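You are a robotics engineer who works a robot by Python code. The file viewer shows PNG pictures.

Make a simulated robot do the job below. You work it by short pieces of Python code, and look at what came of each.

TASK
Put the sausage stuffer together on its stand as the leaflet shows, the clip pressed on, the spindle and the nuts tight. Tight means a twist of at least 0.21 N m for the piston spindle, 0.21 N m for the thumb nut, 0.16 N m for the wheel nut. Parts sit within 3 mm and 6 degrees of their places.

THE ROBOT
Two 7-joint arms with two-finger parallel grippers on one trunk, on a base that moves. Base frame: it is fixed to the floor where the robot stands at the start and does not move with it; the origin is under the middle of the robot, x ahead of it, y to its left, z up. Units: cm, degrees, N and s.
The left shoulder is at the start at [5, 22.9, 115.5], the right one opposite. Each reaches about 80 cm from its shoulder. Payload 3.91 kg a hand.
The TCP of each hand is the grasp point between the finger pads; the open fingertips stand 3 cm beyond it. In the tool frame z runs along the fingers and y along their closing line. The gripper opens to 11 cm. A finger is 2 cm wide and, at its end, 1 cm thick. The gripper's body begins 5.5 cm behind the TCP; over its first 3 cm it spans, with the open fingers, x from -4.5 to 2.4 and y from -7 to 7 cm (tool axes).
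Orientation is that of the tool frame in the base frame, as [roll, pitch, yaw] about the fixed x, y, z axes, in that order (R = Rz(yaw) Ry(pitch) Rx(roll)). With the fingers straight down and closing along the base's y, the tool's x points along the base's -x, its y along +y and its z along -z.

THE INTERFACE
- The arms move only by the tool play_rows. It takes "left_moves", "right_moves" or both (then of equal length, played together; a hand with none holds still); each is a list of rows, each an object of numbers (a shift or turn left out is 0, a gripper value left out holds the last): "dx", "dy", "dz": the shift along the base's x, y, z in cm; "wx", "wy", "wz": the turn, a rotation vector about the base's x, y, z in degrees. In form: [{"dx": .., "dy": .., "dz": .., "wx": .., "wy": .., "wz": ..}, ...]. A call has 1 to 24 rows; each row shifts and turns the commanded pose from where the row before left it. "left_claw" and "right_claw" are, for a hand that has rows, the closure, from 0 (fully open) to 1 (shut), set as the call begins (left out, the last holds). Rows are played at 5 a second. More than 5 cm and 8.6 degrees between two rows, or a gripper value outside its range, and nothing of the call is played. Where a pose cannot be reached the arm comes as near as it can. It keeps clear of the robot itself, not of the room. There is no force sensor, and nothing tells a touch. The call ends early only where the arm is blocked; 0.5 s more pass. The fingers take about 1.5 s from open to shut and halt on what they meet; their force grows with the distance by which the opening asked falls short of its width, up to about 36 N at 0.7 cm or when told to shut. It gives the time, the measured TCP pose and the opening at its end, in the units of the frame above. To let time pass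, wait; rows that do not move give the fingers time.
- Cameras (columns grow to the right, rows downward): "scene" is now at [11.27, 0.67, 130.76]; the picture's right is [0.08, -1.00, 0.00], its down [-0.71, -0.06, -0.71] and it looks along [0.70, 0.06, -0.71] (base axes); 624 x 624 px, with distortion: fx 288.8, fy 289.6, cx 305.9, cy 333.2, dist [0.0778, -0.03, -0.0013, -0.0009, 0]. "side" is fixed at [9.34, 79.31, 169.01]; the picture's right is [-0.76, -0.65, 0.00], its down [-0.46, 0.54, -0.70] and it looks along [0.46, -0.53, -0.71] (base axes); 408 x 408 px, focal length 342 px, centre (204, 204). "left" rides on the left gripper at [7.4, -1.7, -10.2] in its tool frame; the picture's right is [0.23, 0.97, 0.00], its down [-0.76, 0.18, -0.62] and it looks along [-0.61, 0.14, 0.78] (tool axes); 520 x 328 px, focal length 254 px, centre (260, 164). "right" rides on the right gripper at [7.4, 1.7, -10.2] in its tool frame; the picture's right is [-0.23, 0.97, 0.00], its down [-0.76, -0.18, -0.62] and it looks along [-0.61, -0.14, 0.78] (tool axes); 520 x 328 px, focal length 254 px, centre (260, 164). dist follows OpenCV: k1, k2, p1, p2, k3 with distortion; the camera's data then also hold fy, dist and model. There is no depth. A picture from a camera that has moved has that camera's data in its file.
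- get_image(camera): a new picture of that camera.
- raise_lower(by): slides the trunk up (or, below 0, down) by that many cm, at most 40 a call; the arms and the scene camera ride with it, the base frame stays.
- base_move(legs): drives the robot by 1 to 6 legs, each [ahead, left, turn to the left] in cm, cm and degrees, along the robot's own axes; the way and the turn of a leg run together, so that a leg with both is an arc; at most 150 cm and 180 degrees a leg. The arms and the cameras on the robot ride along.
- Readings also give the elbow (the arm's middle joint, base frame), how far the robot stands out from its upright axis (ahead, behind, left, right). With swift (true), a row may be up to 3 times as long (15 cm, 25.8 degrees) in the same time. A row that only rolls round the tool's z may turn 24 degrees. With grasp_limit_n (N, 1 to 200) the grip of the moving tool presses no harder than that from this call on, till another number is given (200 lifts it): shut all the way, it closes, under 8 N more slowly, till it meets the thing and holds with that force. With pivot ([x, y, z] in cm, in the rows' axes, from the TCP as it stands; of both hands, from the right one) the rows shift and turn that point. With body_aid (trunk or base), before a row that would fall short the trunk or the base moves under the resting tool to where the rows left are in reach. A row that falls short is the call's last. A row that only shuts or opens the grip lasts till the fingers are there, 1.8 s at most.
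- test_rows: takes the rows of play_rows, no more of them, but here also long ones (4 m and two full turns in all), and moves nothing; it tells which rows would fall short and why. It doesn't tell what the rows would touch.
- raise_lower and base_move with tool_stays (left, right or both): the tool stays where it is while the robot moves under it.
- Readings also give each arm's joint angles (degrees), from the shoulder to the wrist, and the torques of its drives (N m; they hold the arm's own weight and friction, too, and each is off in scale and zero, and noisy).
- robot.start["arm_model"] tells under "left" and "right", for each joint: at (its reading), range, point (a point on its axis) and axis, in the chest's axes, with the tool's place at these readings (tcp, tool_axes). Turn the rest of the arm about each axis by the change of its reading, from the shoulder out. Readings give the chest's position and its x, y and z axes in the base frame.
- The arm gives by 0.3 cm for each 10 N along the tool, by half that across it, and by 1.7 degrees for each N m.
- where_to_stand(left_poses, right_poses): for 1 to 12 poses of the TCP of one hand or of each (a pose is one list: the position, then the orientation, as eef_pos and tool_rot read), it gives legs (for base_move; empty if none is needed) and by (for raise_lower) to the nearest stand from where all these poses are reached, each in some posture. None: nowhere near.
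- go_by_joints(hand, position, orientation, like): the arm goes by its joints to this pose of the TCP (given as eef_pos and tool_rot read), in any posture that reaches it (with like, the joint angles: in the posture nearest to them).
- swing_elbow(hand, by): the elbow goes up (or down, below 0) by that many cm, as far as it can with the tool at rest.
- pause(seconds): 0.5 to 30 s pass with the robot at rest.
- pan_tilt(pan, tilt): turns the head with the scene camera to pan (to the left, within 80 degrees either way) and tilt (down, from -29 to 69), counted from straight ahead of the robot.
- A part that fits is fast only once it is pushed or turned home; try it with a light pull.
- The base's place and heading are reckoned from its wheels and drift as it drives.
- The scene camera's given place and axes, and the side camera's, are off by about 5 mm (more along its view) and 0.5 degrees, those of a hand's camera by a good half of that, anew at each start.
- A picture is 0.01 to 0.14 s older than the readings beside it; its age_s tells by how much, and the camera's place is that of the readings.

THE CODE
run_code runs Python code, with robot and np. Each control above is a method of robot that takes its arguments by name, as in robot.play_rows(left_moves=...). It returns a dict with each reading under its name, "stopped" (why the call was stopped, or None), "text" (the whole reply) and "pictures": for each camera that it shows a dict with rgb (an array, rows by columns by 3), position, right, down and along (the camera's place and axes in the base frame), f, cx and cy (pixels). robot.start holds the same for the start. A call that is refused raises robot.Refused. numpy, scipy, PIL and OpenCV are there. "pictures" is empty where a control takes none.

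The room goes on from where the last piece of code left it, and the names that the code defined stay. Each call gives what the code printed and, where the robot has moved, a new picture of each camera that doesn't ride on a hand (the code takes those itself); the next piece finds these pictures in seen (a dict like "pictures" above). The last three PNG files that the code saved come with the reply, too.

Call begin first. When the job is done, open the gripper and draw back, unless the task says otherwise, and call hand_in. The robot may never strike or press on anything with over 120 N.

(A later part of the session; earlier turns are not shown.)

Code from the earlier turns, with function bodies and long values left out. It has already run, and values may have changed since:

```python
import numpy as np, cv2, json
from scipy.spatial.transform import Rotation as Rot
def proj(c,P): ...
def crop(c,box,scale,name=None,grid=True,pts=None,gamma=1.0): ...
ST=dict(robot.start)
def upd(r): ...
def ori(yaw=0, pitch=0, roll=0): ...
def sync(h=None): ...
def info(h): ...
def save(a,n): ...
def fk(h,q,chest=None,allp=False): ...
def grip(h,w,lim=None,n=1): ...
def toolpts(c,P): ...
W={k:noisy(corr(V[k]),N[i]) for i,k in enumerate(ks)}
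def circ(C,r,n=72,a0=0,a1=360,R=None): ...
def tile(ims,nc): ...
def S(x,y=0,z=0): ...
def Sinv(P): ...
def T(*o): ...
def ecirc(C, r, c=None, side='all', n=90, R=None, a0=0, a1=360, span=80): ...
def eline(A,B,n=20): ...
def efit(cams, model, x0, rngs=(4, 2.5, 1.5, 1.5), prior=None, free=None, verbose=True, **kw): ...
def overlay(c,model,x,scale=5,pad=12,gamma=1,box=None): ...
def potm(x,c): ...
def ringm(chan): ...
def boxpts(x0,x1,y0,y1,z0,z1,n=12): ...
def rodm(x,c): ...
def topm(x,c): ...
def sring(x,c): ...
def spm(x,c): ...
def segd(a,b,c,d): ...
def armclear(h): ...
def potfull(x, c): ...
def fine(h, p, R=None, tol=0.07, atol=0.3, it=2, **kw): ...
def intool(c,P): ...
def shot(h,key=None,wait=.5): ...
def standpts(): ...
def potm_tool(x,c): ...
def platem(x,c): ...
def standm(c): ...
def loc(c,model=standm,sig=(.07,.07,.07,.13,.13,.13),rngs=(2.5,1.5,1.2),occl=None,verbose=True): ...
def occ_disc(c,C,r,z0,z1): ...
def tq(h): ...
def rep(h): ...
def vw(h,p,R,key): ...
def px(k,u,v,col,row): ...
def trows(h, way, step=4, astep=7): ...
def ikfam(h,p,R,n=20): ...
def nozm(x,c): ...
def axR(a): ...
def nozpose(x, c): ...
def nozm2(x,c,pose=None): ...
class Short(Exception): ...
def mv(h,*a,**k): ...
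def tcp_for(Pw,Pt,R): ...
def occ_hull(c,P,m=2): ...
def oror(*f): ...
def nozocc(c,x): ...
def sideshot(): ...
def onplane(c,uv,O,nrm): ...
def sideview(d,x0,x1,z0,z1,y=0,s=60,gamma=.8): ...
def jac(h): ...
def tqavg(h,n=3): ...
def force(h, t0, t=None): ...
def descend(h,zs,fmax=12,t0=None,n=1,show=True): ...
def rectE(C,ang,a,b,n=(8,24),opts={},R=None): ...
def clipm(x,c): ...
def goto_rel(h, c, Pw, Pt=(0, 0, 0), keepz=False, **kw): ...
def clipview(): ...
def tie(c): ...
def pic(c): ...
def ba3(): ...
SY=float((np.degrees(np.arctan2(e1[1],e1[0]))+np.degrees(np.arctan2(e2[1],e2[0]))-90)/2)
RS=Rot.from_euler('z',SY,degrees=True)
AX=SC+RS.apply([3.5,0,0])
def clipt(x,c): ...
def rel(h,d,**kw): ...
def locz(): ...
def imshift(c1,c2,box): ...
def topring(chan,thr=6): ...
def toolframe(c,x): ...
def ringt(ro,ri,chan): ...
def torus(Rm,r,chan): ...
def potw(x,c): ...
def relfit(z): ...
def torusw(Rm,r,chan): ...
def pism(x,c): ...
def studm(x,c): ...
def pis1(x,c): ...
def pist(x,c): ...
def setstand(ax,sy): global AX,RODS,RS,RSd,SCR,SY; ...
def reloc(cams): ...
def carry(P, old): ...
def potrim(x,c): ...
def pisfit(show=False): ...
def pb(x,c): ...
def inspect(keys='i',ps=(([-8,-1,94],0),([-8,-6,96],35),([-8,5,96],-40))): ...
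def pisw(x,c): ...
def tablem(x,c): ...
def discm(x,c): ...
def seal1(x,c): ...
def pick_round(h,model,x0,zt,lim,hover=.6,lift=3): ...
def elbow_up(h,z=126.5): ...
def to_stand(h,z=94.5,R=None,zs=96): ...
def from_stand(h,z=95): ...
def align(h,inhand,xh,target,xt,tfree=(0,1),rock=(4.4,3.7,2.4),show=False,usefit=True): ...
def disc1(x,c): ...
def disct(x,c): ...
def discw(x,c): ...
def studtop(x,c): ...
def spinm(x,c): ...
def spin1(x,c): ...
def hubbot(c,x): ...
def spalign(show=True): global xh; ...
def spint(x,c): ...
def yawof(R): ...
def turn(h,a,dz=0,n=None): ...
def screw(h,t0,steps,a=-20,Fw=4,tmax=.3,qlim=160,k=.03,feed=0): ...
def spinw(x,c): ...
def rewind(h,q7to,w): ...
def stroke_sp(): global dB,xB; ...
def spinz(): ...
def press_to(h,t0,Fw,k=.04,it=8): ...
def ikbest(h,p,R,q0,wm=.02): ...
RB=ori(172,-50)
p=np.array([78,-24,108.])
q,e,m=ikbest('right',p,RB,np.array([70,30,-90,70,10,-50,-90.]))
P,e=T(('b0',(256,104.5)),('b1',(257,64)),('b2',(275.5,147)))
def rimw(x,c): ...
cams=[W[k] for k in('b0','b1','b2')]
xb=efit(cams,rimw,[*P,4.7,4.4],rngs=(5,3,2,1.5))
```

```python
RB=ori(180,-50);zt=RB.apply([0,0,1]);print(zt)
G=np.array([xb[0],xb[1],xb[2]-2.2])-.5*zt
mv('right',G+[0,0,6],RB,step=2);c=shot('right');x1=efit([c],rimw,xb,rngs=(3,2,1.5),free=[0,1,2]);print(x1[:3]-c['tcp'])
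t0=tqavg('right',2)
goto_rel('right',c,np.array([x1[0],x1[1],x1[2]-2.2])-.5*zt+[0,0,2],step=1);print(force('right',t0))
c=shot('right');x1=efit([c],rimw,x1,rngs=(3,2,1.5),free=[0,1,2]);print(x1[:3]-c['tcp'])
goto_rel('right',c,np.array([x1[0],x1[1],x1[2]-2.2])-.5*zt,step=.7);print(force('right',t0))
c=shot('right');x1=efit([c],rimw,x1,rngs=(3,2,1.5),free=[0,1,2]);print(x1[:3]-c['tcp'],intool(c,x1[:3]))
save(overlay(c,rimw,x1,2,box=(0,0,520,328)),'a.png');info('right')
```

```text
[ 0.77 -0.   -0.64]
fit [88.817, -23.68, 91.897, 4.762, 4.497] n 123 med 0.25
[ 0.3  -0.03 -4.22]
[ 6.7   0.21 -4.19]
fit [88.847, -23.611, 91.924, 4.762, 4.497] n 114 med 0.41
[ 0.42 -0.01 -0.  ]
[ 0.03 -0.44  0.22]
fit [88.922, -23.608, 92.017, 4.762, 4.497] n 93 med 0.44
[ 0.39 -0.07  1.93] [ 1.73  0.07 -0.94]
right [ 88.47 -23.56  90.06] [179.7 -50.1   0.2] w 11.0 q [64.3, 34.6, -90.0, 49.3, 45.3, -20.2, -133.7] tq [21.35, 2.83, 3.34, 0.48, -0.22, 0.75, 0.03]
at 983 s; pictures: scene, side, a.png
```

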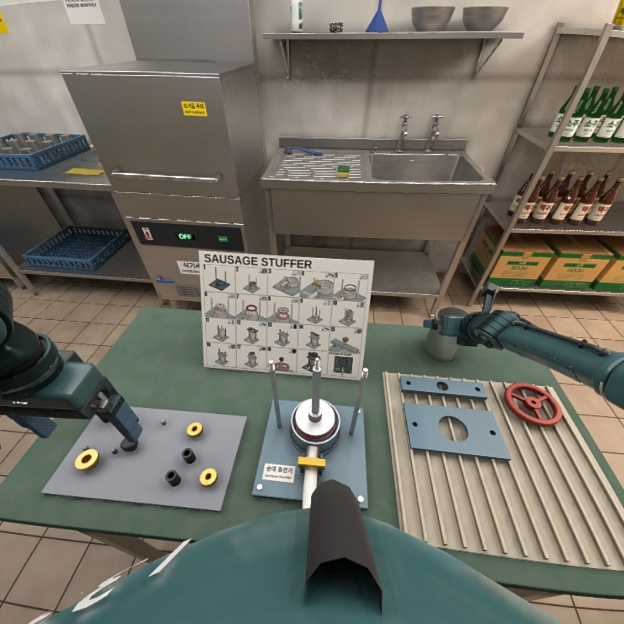

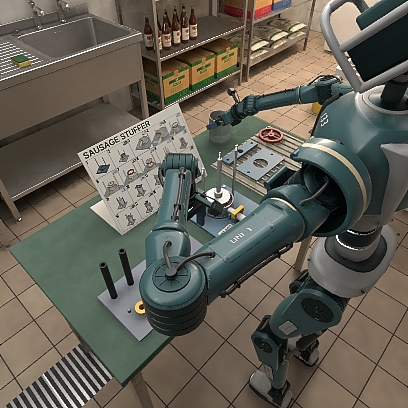

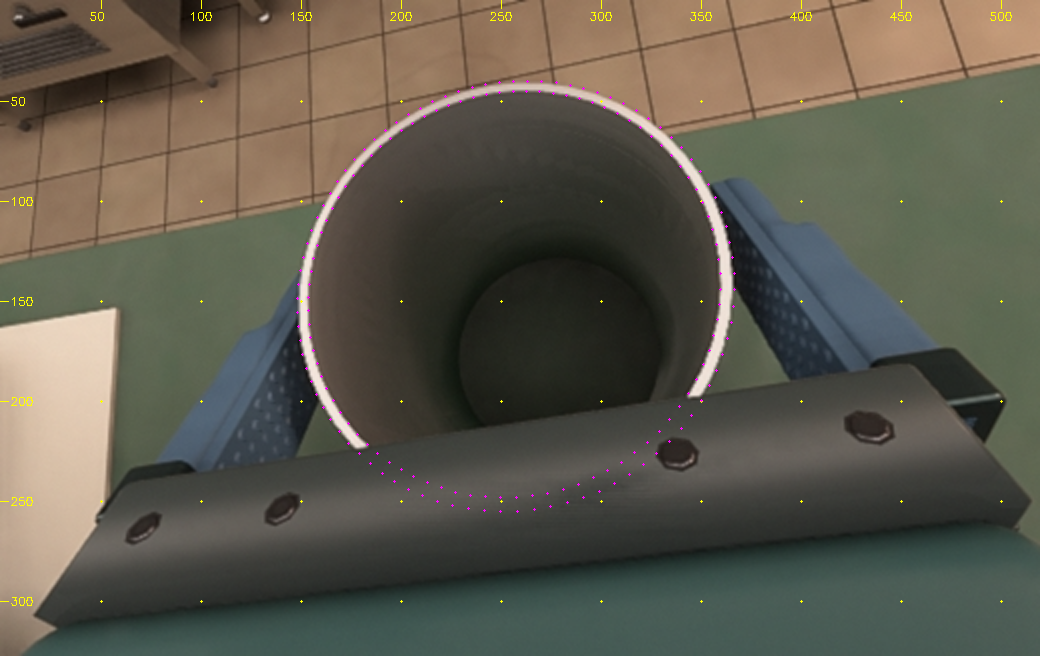

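```python
rel('right',[0,-.05,-.1])
t0=tqavg('right',2)
print(grip('right',9.8,n=2));print(grip('right',0,lim=10,n=4));print(grip('right',0,lim=200,n=3))
def barm(x,c):
    # x: top centre in the tool frame, tilt about world-like x,y ; radii
    C=toolpts(c,x[:3]);Rr=c['R']*RB0.inv()*Rot.from_euler('xy',x[3:5],degrees=True)
    B=C+Rr.apply([0,0,-BH])
    return [(*ecirc(C,x[5],R=Rr),{'pol':-1}),(*ecirc(C,x[6],R=Rr),{'pol':1}),(*ecirc(B,x[6],R=Rr),{'thr':2})]
RB0=ori(180,-50);BH=11.95
c=shot('right','bg0');xh=efit([c],barm,[*intool(c,x1[:3]),0,0,4.74,4.5],rngs=(3,2,1.5),free=[0,1,2,3,4,6])
rel('right',[0,0,4],step=1);print('F',force('right',t0))
c=shot('right','bg1');xh=efit([c],barm,xh,rngs=(3,2,1.5),free=[0,1,2,3,4,6])
save(tile([overlay(W[k],barm,xh,3,box=(120,20,400,240)) for k in('bg0','bg1')],2),'a.png');info('right')
```

```text
9.8
9.35
9.34
fit [1.793, 0.004, -0.964, 0.176, 0.461, 4.74, 4.528] n 145 med 0.13
F [-2.73  0.41 -7.9 ]
fit [1.789, 0.012, -0.96, 0.335, 0.343, 4.74, 4.522] n 144 med 0.13
right [ 88.33 -23.66  93.84] [179.8 -49.9   0.1] w 9.34 q [67.8, 38.8, -89.7, 57.0, 46.2, -25.3, -133.8] tq [29.15, 3.73, 5.48, 1.01, -0.78, 1.96, 0.01]
at 990 s; pictures: scene, side, a.png
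```

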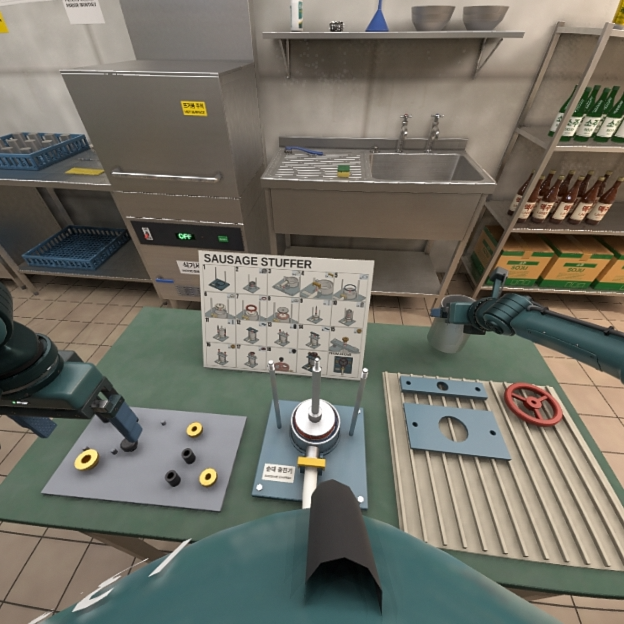

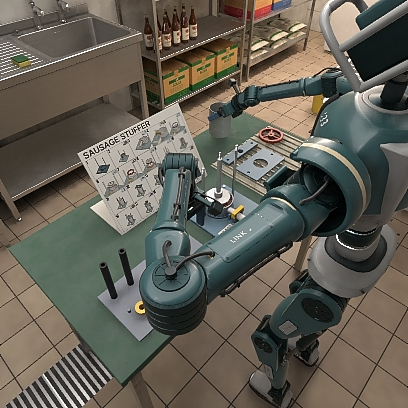

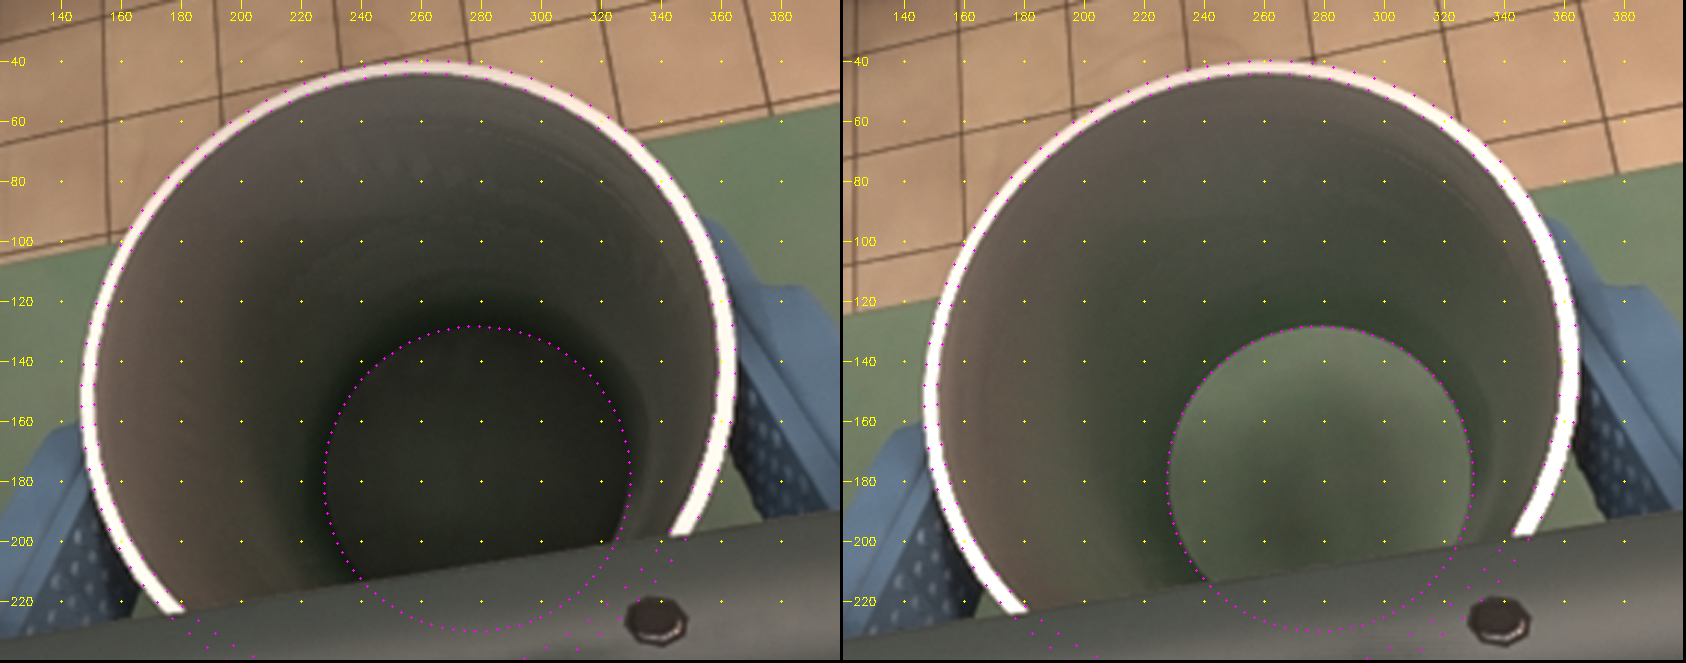

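```python
print(trows('right',[([88.4,-23.6,104],RB),([80,-20,119],RB)]))
mv('right',[88.4,-23.6,104],RB,step=2.5);mv('right',[80,-20,119],RB,step=2.5);info('right')
r=upd(robot.base_move(legs=[[-14,6,0]]));print(r['stopped'],ST['robot x, y, heading']);sync('left');sync('right');info('right');info('left')
```

```text
every row is in reach
right [ 79.98 -19.93 119.06] [179.8 -49.9   0. ] w 9.34 q [91.7, 57.1, -84.1, 98.4, 56.5, -60.5, -131.4] tq [23.54, -0.36, 7.21, -0.45, -1.67, 1.79, 0.07]
None [4.74, 15.87, -0.4]
right [ 66.1  -13.76 119.01] [179.8 -49.9   0.2] w 9.34 q [91.7, 57.0, -84.1, 98.4, 56.5, -60.6, -131.4] tq [24.41, -0.3, 7.29, 0.16, -1.72, 1.71, 0.05]
left [ 33.93  47.63 106.07] [-180.     0.  -179.9] w 10.98 q [115.6, 86.3, -120.5, 137.7, 87.3, -85.5, 51.5] tq [5.35, -3.14, 5.4, 0.35, -0.11, -0.04, -0.03]
at 996 s; pictures: scene, side
```

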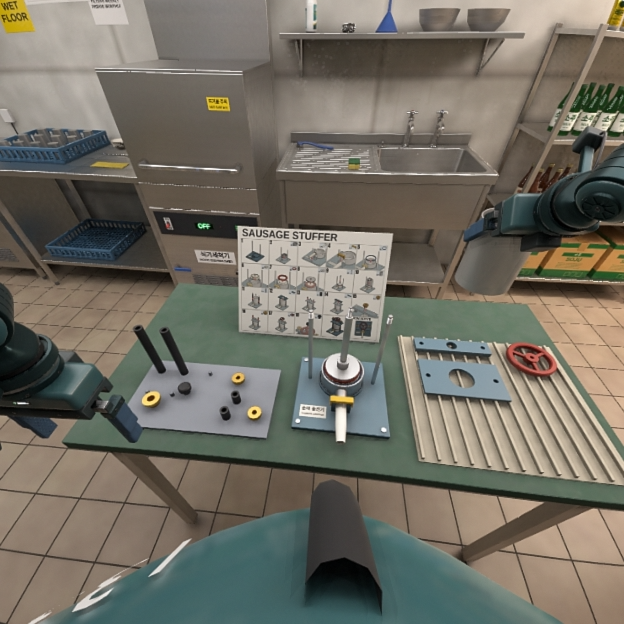

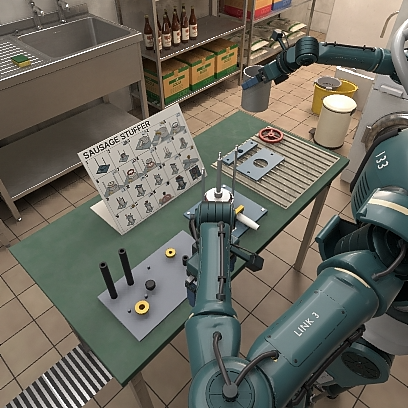

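```python
print(trows('left',[(S(-14,20,104),ori(-30)),(S(-9,15,97),ori(-55))]))
mv('left',S(-14,20,104),ori(-30),step=3);c1=shot('left')
mv('left',S(-9,15,97),ori(-55),step=3);c2=shot('left')
cs=pic('scene')
old=reloc([c1,c2])
d=loc(c2,occl=occ_disc(c2,AX,5.3,81.5,87));d=loc(c1,occl=occ_disc(c1,AX,5.3,81.5,87))
save(tile([crop(c,(0,0,520,328),1.5,pts=proj(c,standpts())) for c in(c1,c2)],2),'a.png');info('left')
```

```text
every row is in reach
reloc [61.4  10.91 -2.05  0.14] 3 rms 0.2350100909710873 shift [0.13 0.05 0.  ] 0.10268507485411416
loc [ 0.01  0.02  0.01 -0.02  0.06  0.05] n 67 scr 1 tcp [-9.19 14.89 96.85]
loc [-0.02  0.06 -0.01  0.04  0.08  0.07] n 60 scr 2 tcp [-14.24  20.06 103.87]
left [52.73 26.09 96.79] [-180.     0.2  125.2] w 10.98 q [92.5, 25.1, -113.5, 89.6, 92.5, -67.4, 9.1] tq [15.32, 0.76, 6.13, -0.05, -0.03, -0.1, 0.0]
at 1000 s; pictures: scene, side, a.png
```

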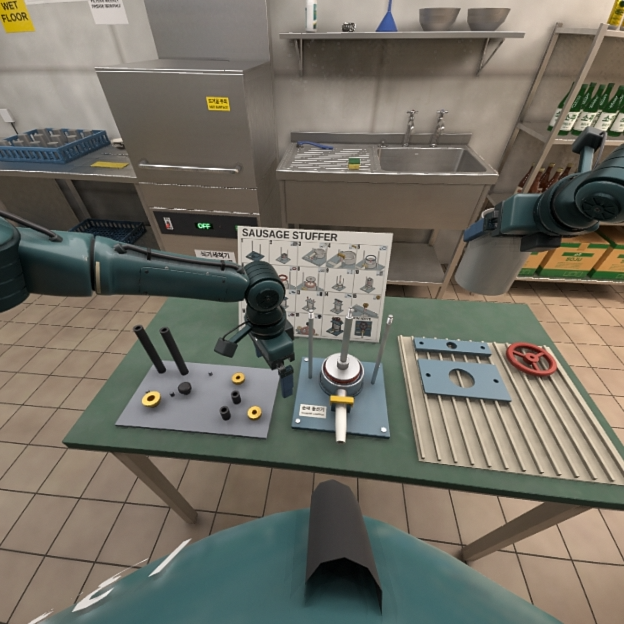

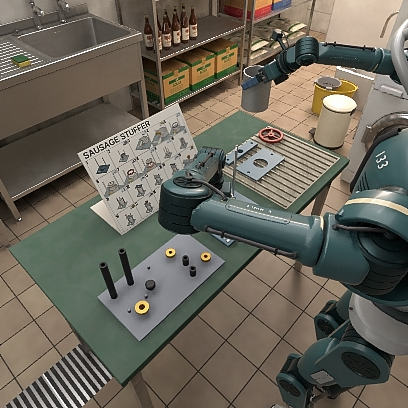

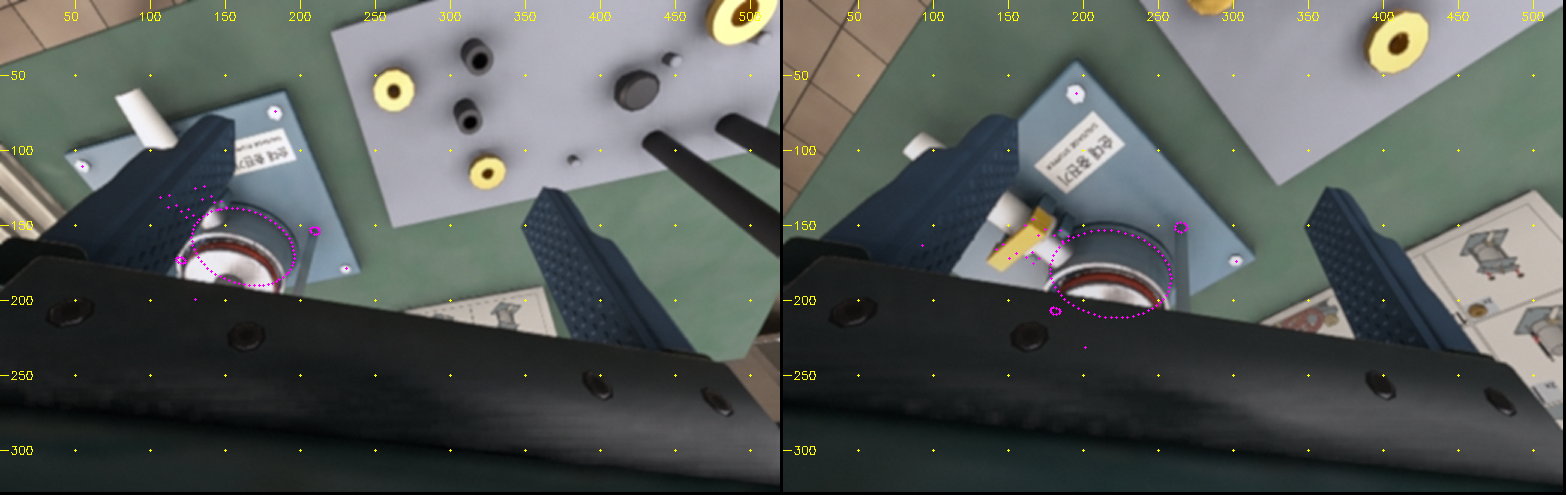

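```python
mv('left',S(-8,17,95),ori(-62,25),step=3);c2=shot('left');old2=reloc([c1,c2]);d=loc(c2,occl=occ_disc(c2,AX,5.3,81.5,87))
RB=ori(180+SY+6,-50)
def tcp_for_bar(Bc,R):
    Rr=R*RB0.inv()*Rot.from_euler('xy',xh[3:5],degrees=True)
    return np.array(Bc)-Rr.apply([0,0,-BH])-R.apply(xh[:3])
p=tcp_for_bar(S(.1,.05,109),RB);print(p,trows('right',[(p,RB),(p-[0,0,12],RB),(p-[0,0,24.3],RB)]))
mv('right',p,RB,step=2.5);c=shot('right','b3');info('right')
save(tile([crop(c2,(0,0,520,328),1.5,pts=proj(d,standpts())),crop(c,(0,0,520,328),1.5,pts=proj(c,np.vstack([standpts(),circ(S(.2,.1,105.1),.4,12),circ(S(.2,.1,86.75),4.2,40)])))],2),'a.png')
```

```text
reloc [61.44 10.79 -2.16 -0.08] 3 rms 0.37381623540327447 shift [ 0.04 -0.12  0.  ] -0.10571748421354155
loc [ 0.01 -0.13  0.05  0.01  0.04  0.  ] n 89 scr 1 tcp [-8.07 17.06 94.92]
[ 61.2   10.75 118.96] every row is in reach
right [ 61.03  10.7  119.09] [179.8 -50.1   3.9] w 9.34 q [92.1, 26.2, -84.5, 103.8, 45.1, -81.6, -105.1] tq [25.32, 0.79, 6.71, -0.46, -2.42, 0.77, 0.02]
at 1005 s; pictures: scene, side, a.png
```

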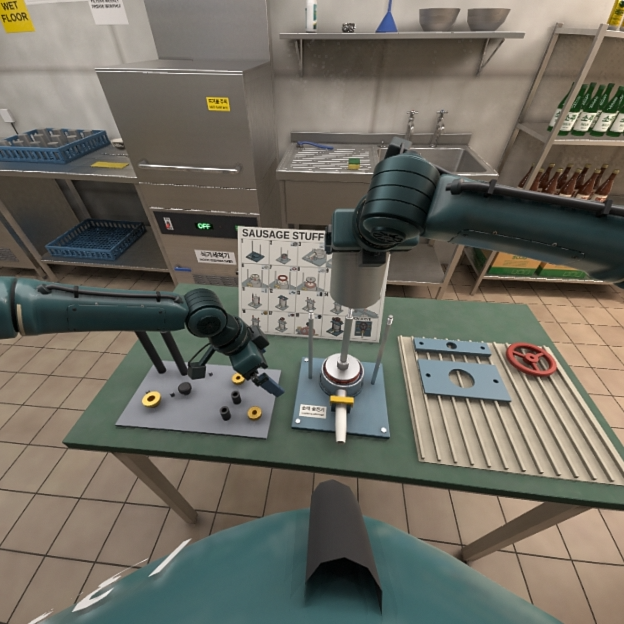

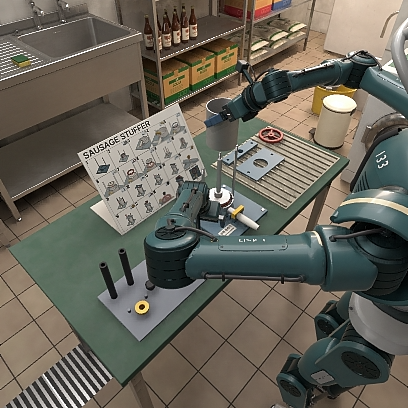

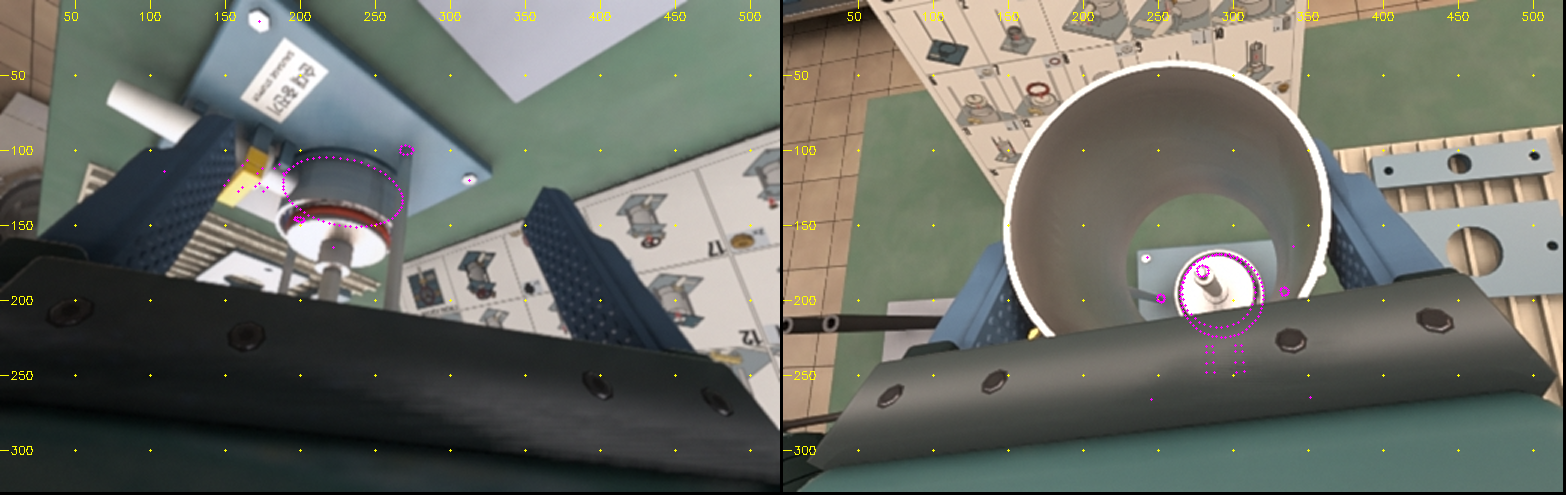

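```python
def barbot(c,x):
    Rr=c['R']*RB0.inv()*Rot.from_euler('xy',x[3:5],degrees=True);return toolpts(c,x[:3])+Rr.apply([0,0,-BH]),Rr.as_rotvec(degrees=True)
def barlook():
    global xh
    c=shot('right');xh=efit([c],barm,xh,rngs=(2,1.5),free=[0,1,2,3,4],verbose=False);B,tl=barbot(c,xh)
    xd=efit([c],discw,[*S(.19,.09,86.73),0,0,4.17],rngs=(3,2,1.5),free=[0,1],verbose=False)
    print('inhand',np.round(xh[:5],2),'bottom',Sinv(B),'tilt',tl,'disc',Sinv(xd[:3]),'B-disc',RS.inv().apply(B-xd[:3]))
    return c,B,xd
for z in(102,95):
    mv('right',tcp_for_bar(S(.1,.05,z),RB),RB,step=2);c,B,xd=barlook();print(tq('right'))
mv('right',tcp_for_bar(S(.1,.05,90),RB),RB,step=1.2);c,B,xd=barlook();info('right')
cl=shot('left')
save(tile([overlay(c,lambda x,c:barm(xh,c)+discw(xd,c),None,3,box=(100,20,440,240)),crop(cl,(130,60,330,220),4)],2),'a.png')
```

```text
inhand [ 1.79  0.01 -0.96  0.31  0.38] bottom [  0.05  -0.12 101.97] tilt [0.07 0.25 3.7 ] disc [ 0.05  0.19 86.73] B-disc [-0.01 -0.31 15.24]
[25.45 -0.55  6.61  0.61 -2.42  0.53  0.05]
inhand [ 1.79  0.02 -0.96  0.39  0.39] bottom [ 0.01 -0.31 95.03] tilt [0.2  0.29 3.73] disc [ 0.17  0.17 86.73] B-disc [-0.15 -0.48  8.3 ]
[24.35  0.2   6.39  1.88 -2.48  0.39  0.04]
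inhand [ 1.79  0.01 -0.97  0.29  0.4 ] bottom [ 0.12 -0.15 89.99] tilt [0.11 0.37 3.57] disc [ 0.16  0.13 86.73] B-disc [-0.04 -0.28  3.26]
right [61.26 10.51 99.9 ] [179.7 -50.    3.8] w 9.34 q [73.3, 24.6, -96.0, 97.4, 21.7, -69.0, -93.9] tq [25.14, -0.08, 6.54, 2.39, -2.38, 0.22, 0.05]
at 1011 s; pictures: scene, side
```

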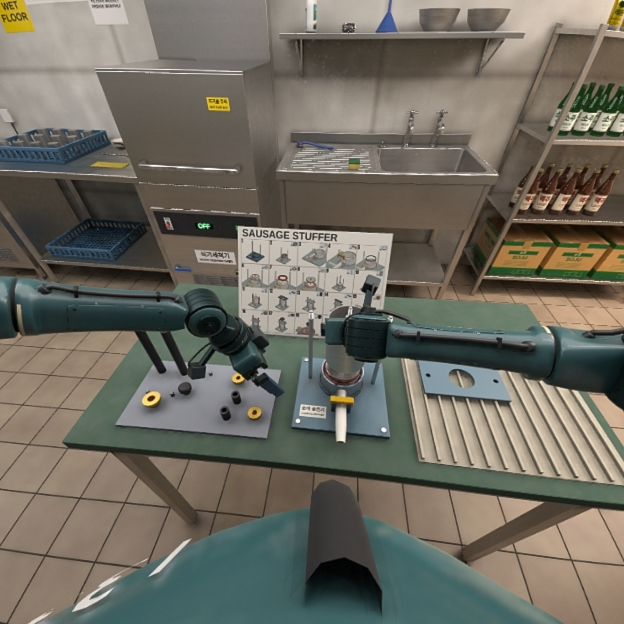

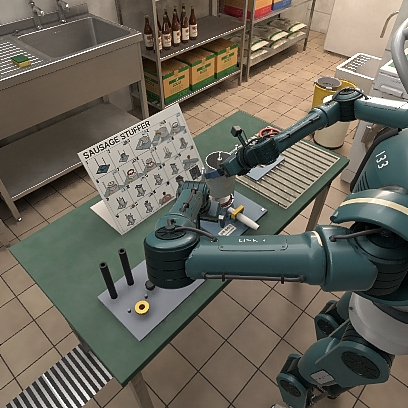

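```python
rel('right',RS.apply([-.02,.22,-2.5]),step=.6);c,B,xd=barlook()
cl=shot('left')
save(tile([overlay(c,lambda x,c:barm(xh,c)+discw(xd,c),None,5,box=(200,100,360,230)),crop(cl,(150,80,310,210),5)],2),'b.png')
```

```text
inhand [ 1.79  0.01 -0.97  0.21  0.33] bottom [ 0.2   0.05 87.61] tilt [-0.01  0.27  3.58] disc [ 0.22  0.2  86.73] B-disc [-0.02 -0.15  0.88]
at 1014 s; pictures: scene, side, b.png
```

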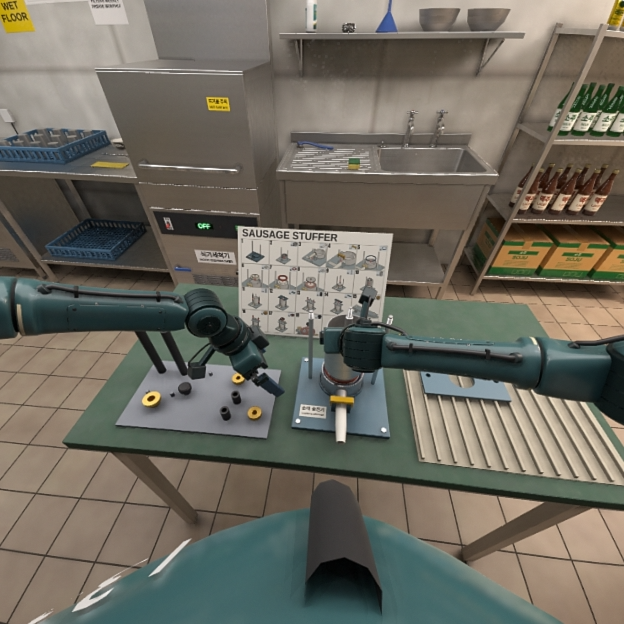

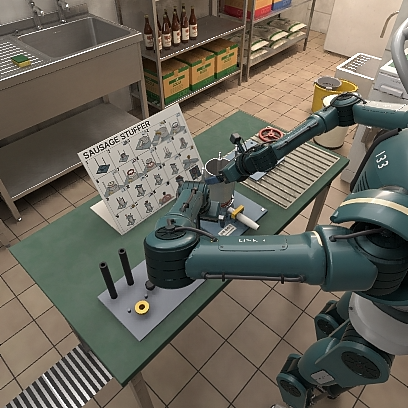

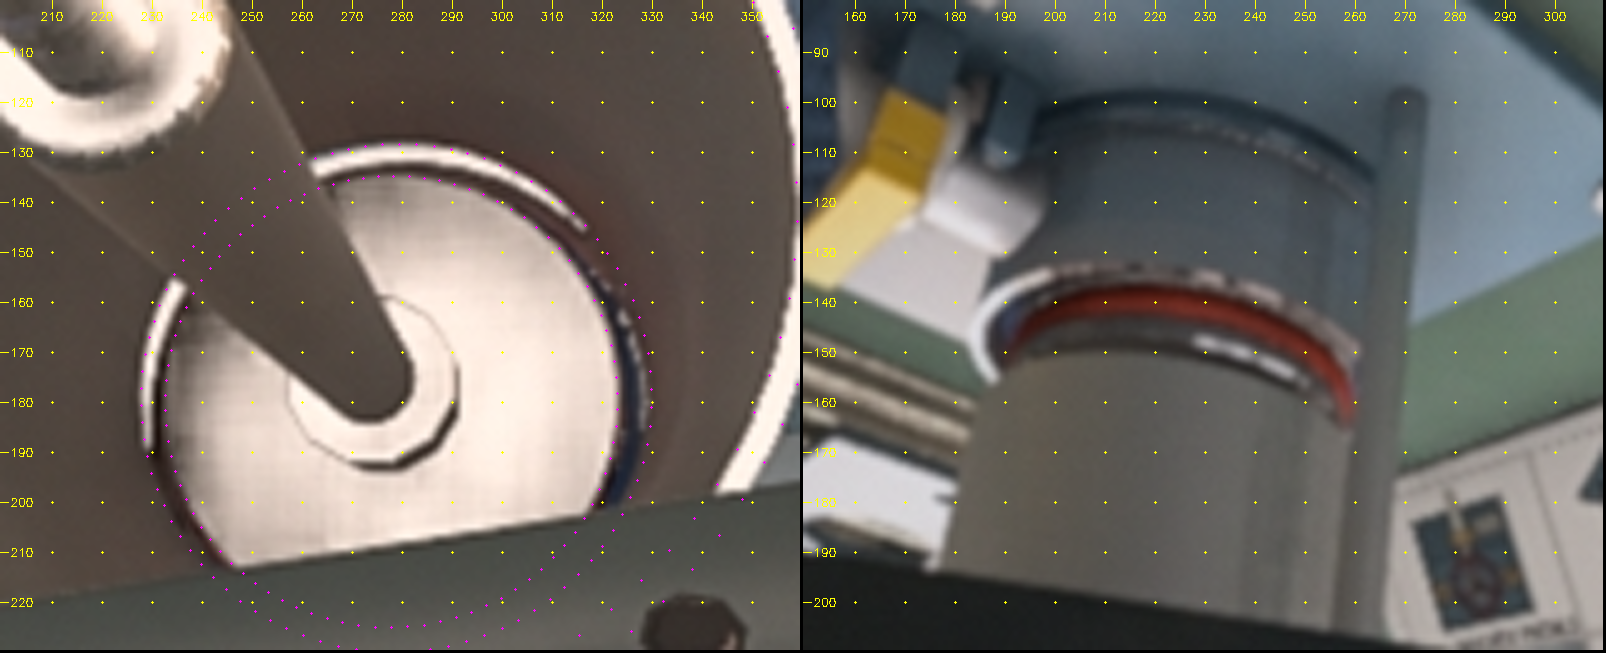

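```python
rel('right',RS.apply([-.02,.07,-.3]));t0=tqavg('right',3)
hit=descend('right',[-.3]*4,fmax=6,t0=t0);c,B,xd=barlook()
if not hit:
    hit=descend('right',[-.2]*4,fmax=6,t0=t0);c,B,xd=barlook()
cl=shot('left')
save(tile([overlay(c,lambda x,c:barm(xh,c)+discw(xd,c),None,5,box=(200,100,360,230)),crop(cl,(150,80,310,210),5)],2),'c.png')
```

```text
cmd [-0.27  0.24 96.86] meas [-0.29  0.23 96.86] F [ 1.6  0.2 -1. ]
cmd [-0.27  0.24 96.56] meas [-0.31  0.04 96.5 ] F [ 0.2 -0.1 -0. ]
cmd [-0.27  0.24 96.26] meas [-0.35 -0.04 96.28] F [ 1.7  1.  -1.1]
cmd [-0.27  0.24 95.96] meas [-0.35  0.11 95.99] F [-0.2 -0.2  0.6]
inhand [ 1.79  0.01 -0.97  0.3   0.34] bottom [-0.03  0.11 86.05] tilt [0.09 0.33 3.74] disc [ 0.1   0.23 86.73] B-disc [-0.13 -0.12 -0.68]
cmd [-0.27  0.24 95.76] meas [-0.33  0.06 95.79] F [ 0.6  0.3 -0.1]
cmd [-0.27  0.24 95.56] meas [-0.36  0.17 95.51] F [1.2 1.4 1.1]
cmd [-0.27  0.24 95.36] meas [-0.34  0.05 95.28] F [2.3 2.  0.1]
cmd [-0.27  0.24 95.16] meas [-0.33  0.1  95.12] F [4.6 1.6 0.5]
inhand [ 1.75  0.02 -0.97  0.41 -0.74] bottom [ 0.24  0.19 85.21] tilt [ 0.35 -1.24  3.63] disc [ 0.11  0.16 86.73] B-disc [ 0.13  0.04 -1.52]
at 1022 s; pictures: scene, side, c.png
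```

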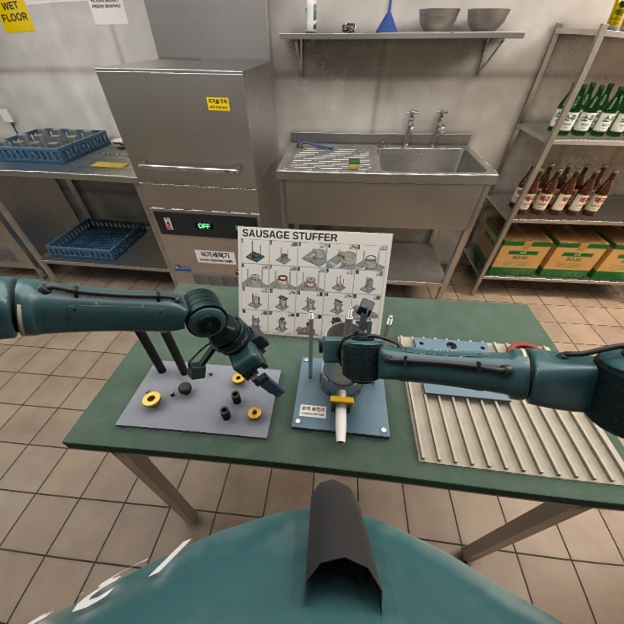

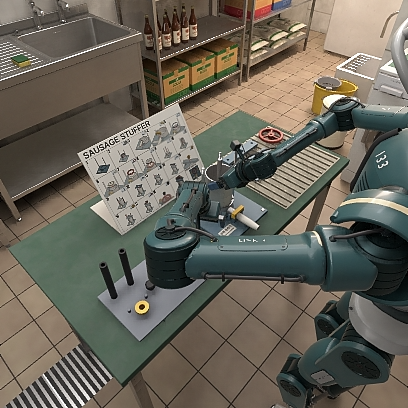

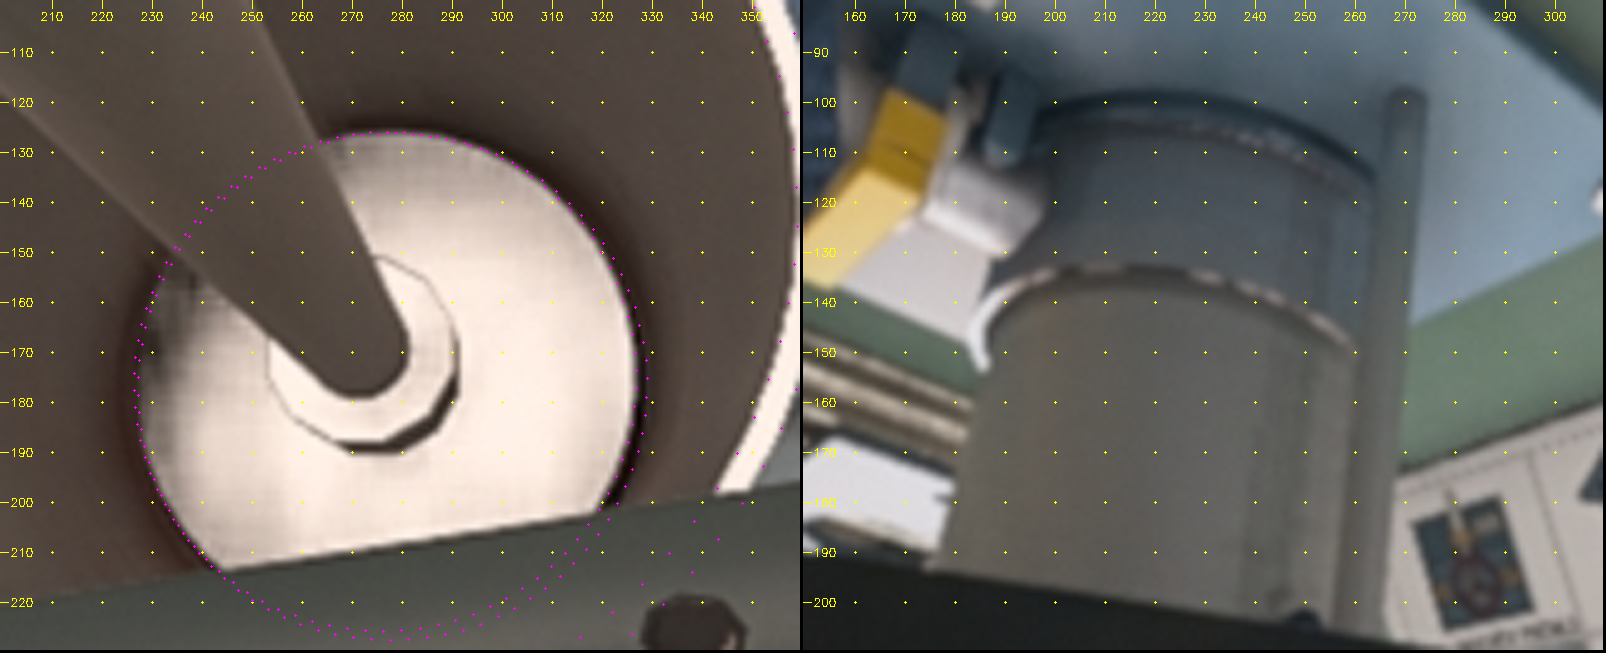

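```python
xh=np.array([1.79,.01,-.97,.3,.35,4.74,4.522])
hit=descend('right',[-.15]*8,fmax=9,t0=t0);print(hit,tq('right')-t0)
c=shot('right');x_=efit([c],lambda x,c:barm(x,c)[:2],xh,rngs=(2,1.5),free=[0,1,2]);print(barbot(c,x_),Sinv(barbot(c,x_)[0]))
cl=shot('left')
save(tile([overlay(c,lambda x,c:barm(xh,c)[:2],None,3,box=(120,20,400,240)),crop(cl,(150,80,310,210),5)],2),'a.png')
```

```text
cmd [-0.27  0.24 95.01] meas [-0.3   0.   94.86] F [3.7 2.3 0.7]
cmd [-0.27  0.24 94.86] meas [-0.29  0.01 94.85] F [1.6 0.9 1.6]
cmd [-0.27  0.24 94.71] meas [-0.32  0.05 94.88] F [0.2 0.1 2.7]
cmd [-0.27  0.24 94.56] meas [-0.31  0.05 94.87] F [ 1.8 -0.4  6.2]
cmd [-0.27  0.24 94.41] meas [-0.31  0.05 94.87] F [ 1.4 -1.  10.7]
True [-7.95 -0.78 -2.36 -0.64  1.76  0.08 -0.07]
fit [1.795, 0.012, -0.972, 0.3, 0.35, 4.74, 4.522] n 69 med 0.09
(array([61.49, 10.94, 84.91]), array([0.15, 0.12, 3.79])) [ 0.04  0.16 84.91]
at 1026 s; pictures: scene, side, a.png
```

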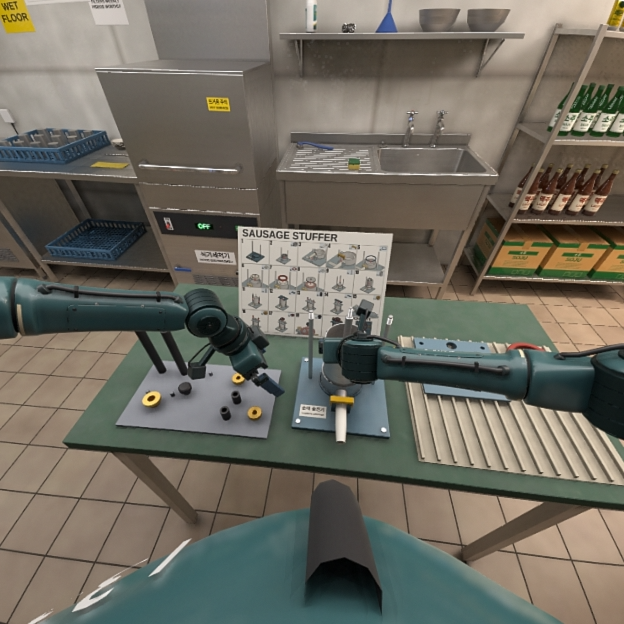

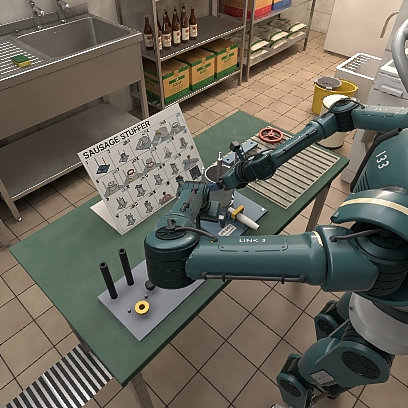

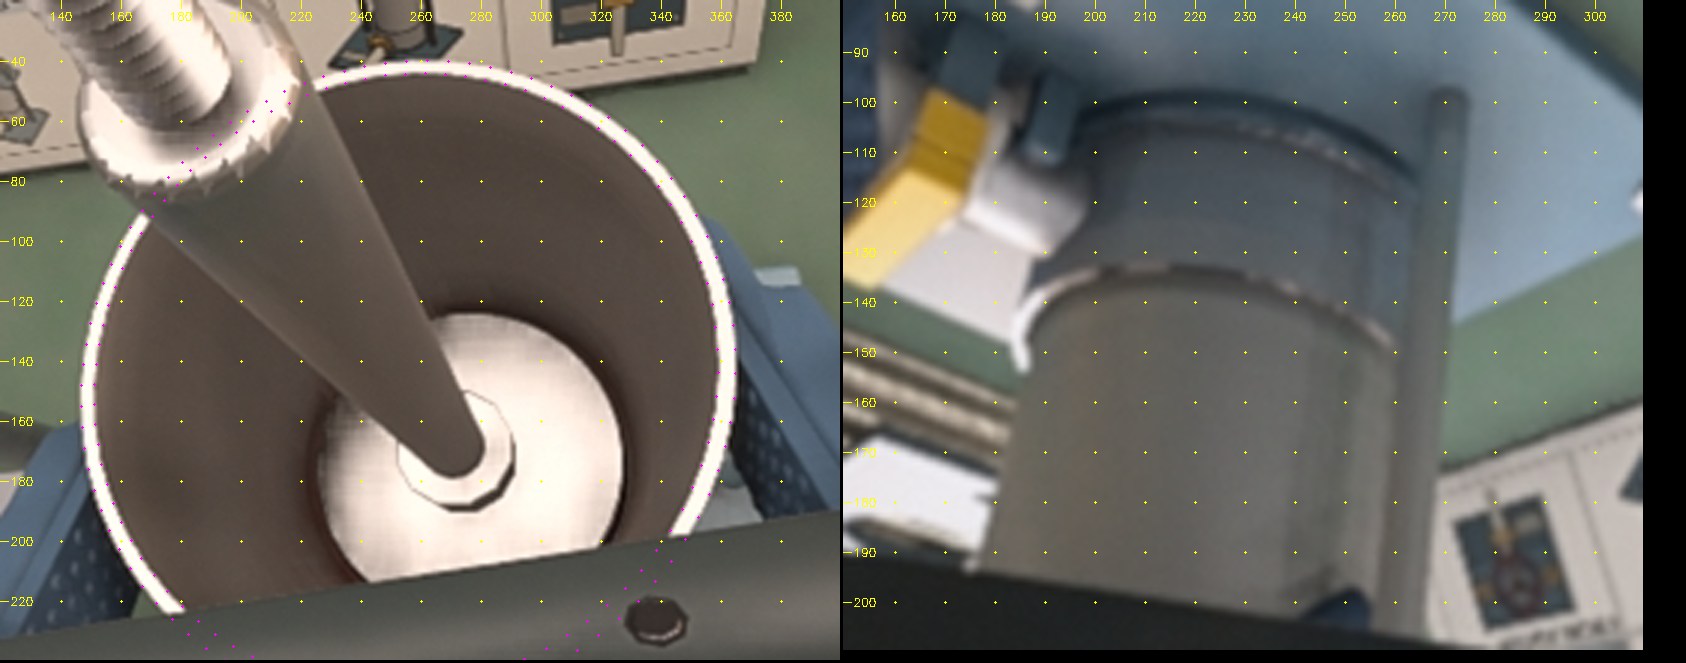

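```python
descend('right',[-.15]*2,fmax=18,t0=t0)
rel('right',[0,0,.5]);print(force('right',t0))
print(grip('right',10.3,n=4))
zt=RB.apply([0,0,1])
rel('right',-zt*3,step=1);rel('right',-zt*5+[0,0,1],step=1.5)
c=shot('right','b4');rel('right',[-1,0,8],step=2);c5=shot('right','b5')
save(tile([crop(W[k],(0,0,520,328),1.5) for k in('b4','b5')],2),'b.png')
```

```text
cmd [-0.27  0.24 94.26] meas [-0.31  0.06 94.87] F [ 2.4 -1.1 13.3]
cmd [-0.27  0.24 94.11] meas [-0.32  0.06 94.86] F [ 2.2 -0.3 16.7]
[7.22 1.52 7.88]
10.33
at 1033 s; pictures: scene, side, b.png
```

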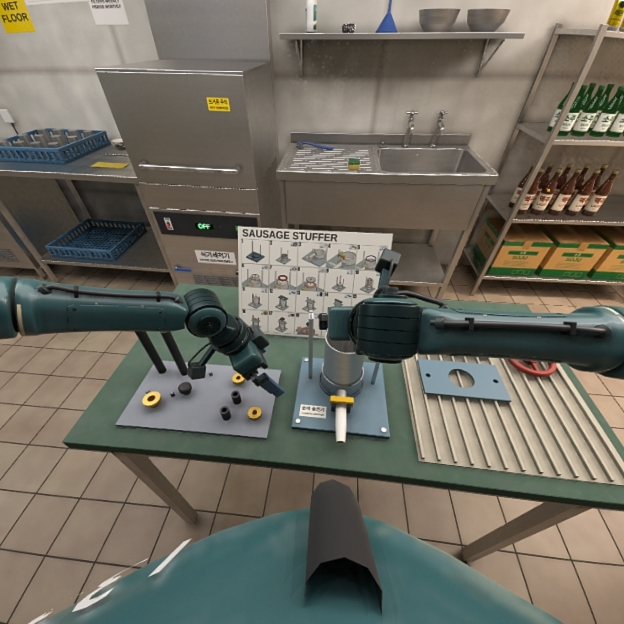

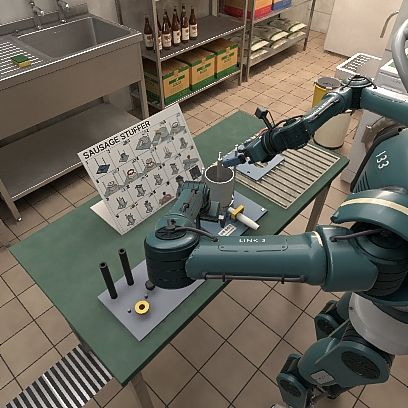

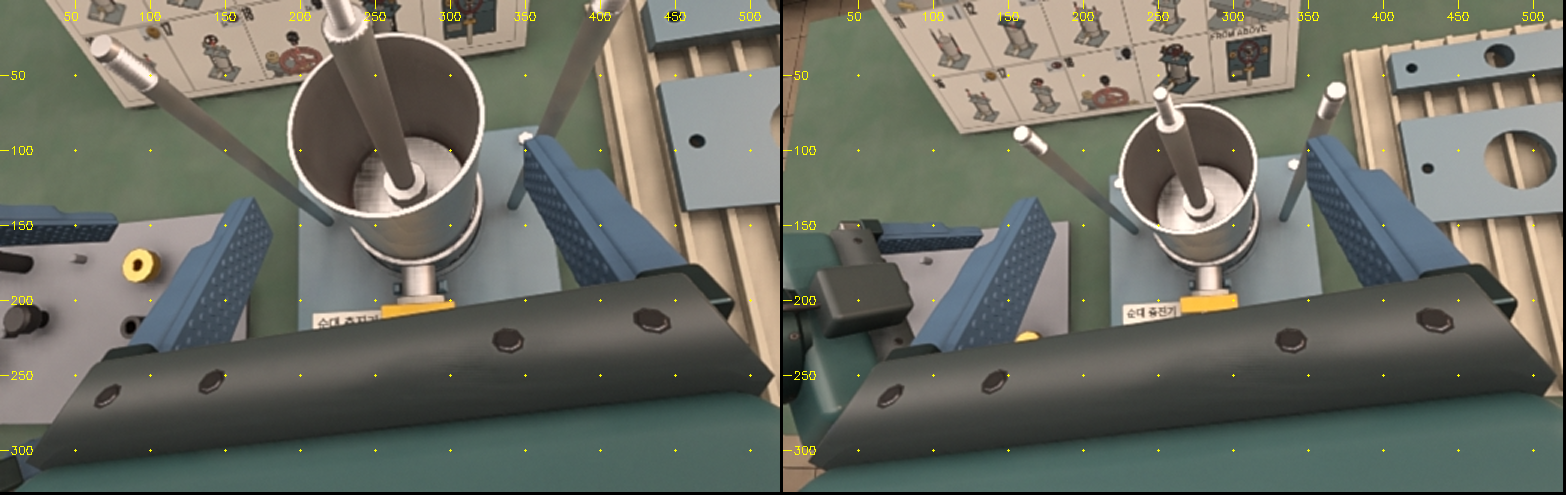

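```python
mv('right',S(-10,-20,110),ori(190,-50),step=3)
mv('left',S(-10,22,107),ori(-30,0),step=3)
for z in(98,110,121.5):
    for y in(8,-8):
        print(z,y,[np.round(v,1) for v in ikbest('left',S(0,y,z),ori(SY),np.array(ST['left_joint angles']))])
mv('left',[57,50,104],ori(0),step=3);shot('left','s0')
mv('left',[60,60,104],ori(-30),step=3);shot('left','s1')
mv('left',[61.5,53,102],ori(0),step=3);shot('left','s2')
save(tile([crop(W[k],(0,0,520,328),1.5) for k in('s0','s1','s2')],2),'a.png')
```

```text
98 8 [array([ 80.5,   5. , -90.5,  51.9,  83.3, -83.1,  45.5]), np.float64(0.0), np.float64(28.0)]
98 -8 [array([ 79.9, -23. , -90. ,  22.3,  82.5, -78.7,  43.9]), np.float64(2.2), np.float64(0.0)]
110 8 [array([ 95.6,   6.2, -94.7,  55. ,  96.9, -89.8,  46.7]), np.float64(0.0), np.float64(25.2)]
110 -8 [array([ 93.4, -23. , -90. ,  23.1,  92.2, -88.8,  44.3]), np.float64(1.8), np.float64(0.0)]
121.5 8 [array([107.9,   2.3, -95.9,  45.9, 106.5, -98.8,  42. ]), np.float64(0.0), np.float64(16.2)]
121.5 -8 [array([106. , -23. , -90. ,  20.8, 100.9, -95.9,  43.1]), np.float64(2.8), np.float64(0.0)]
at 1043 s; pictures: scene, side, a.png
```

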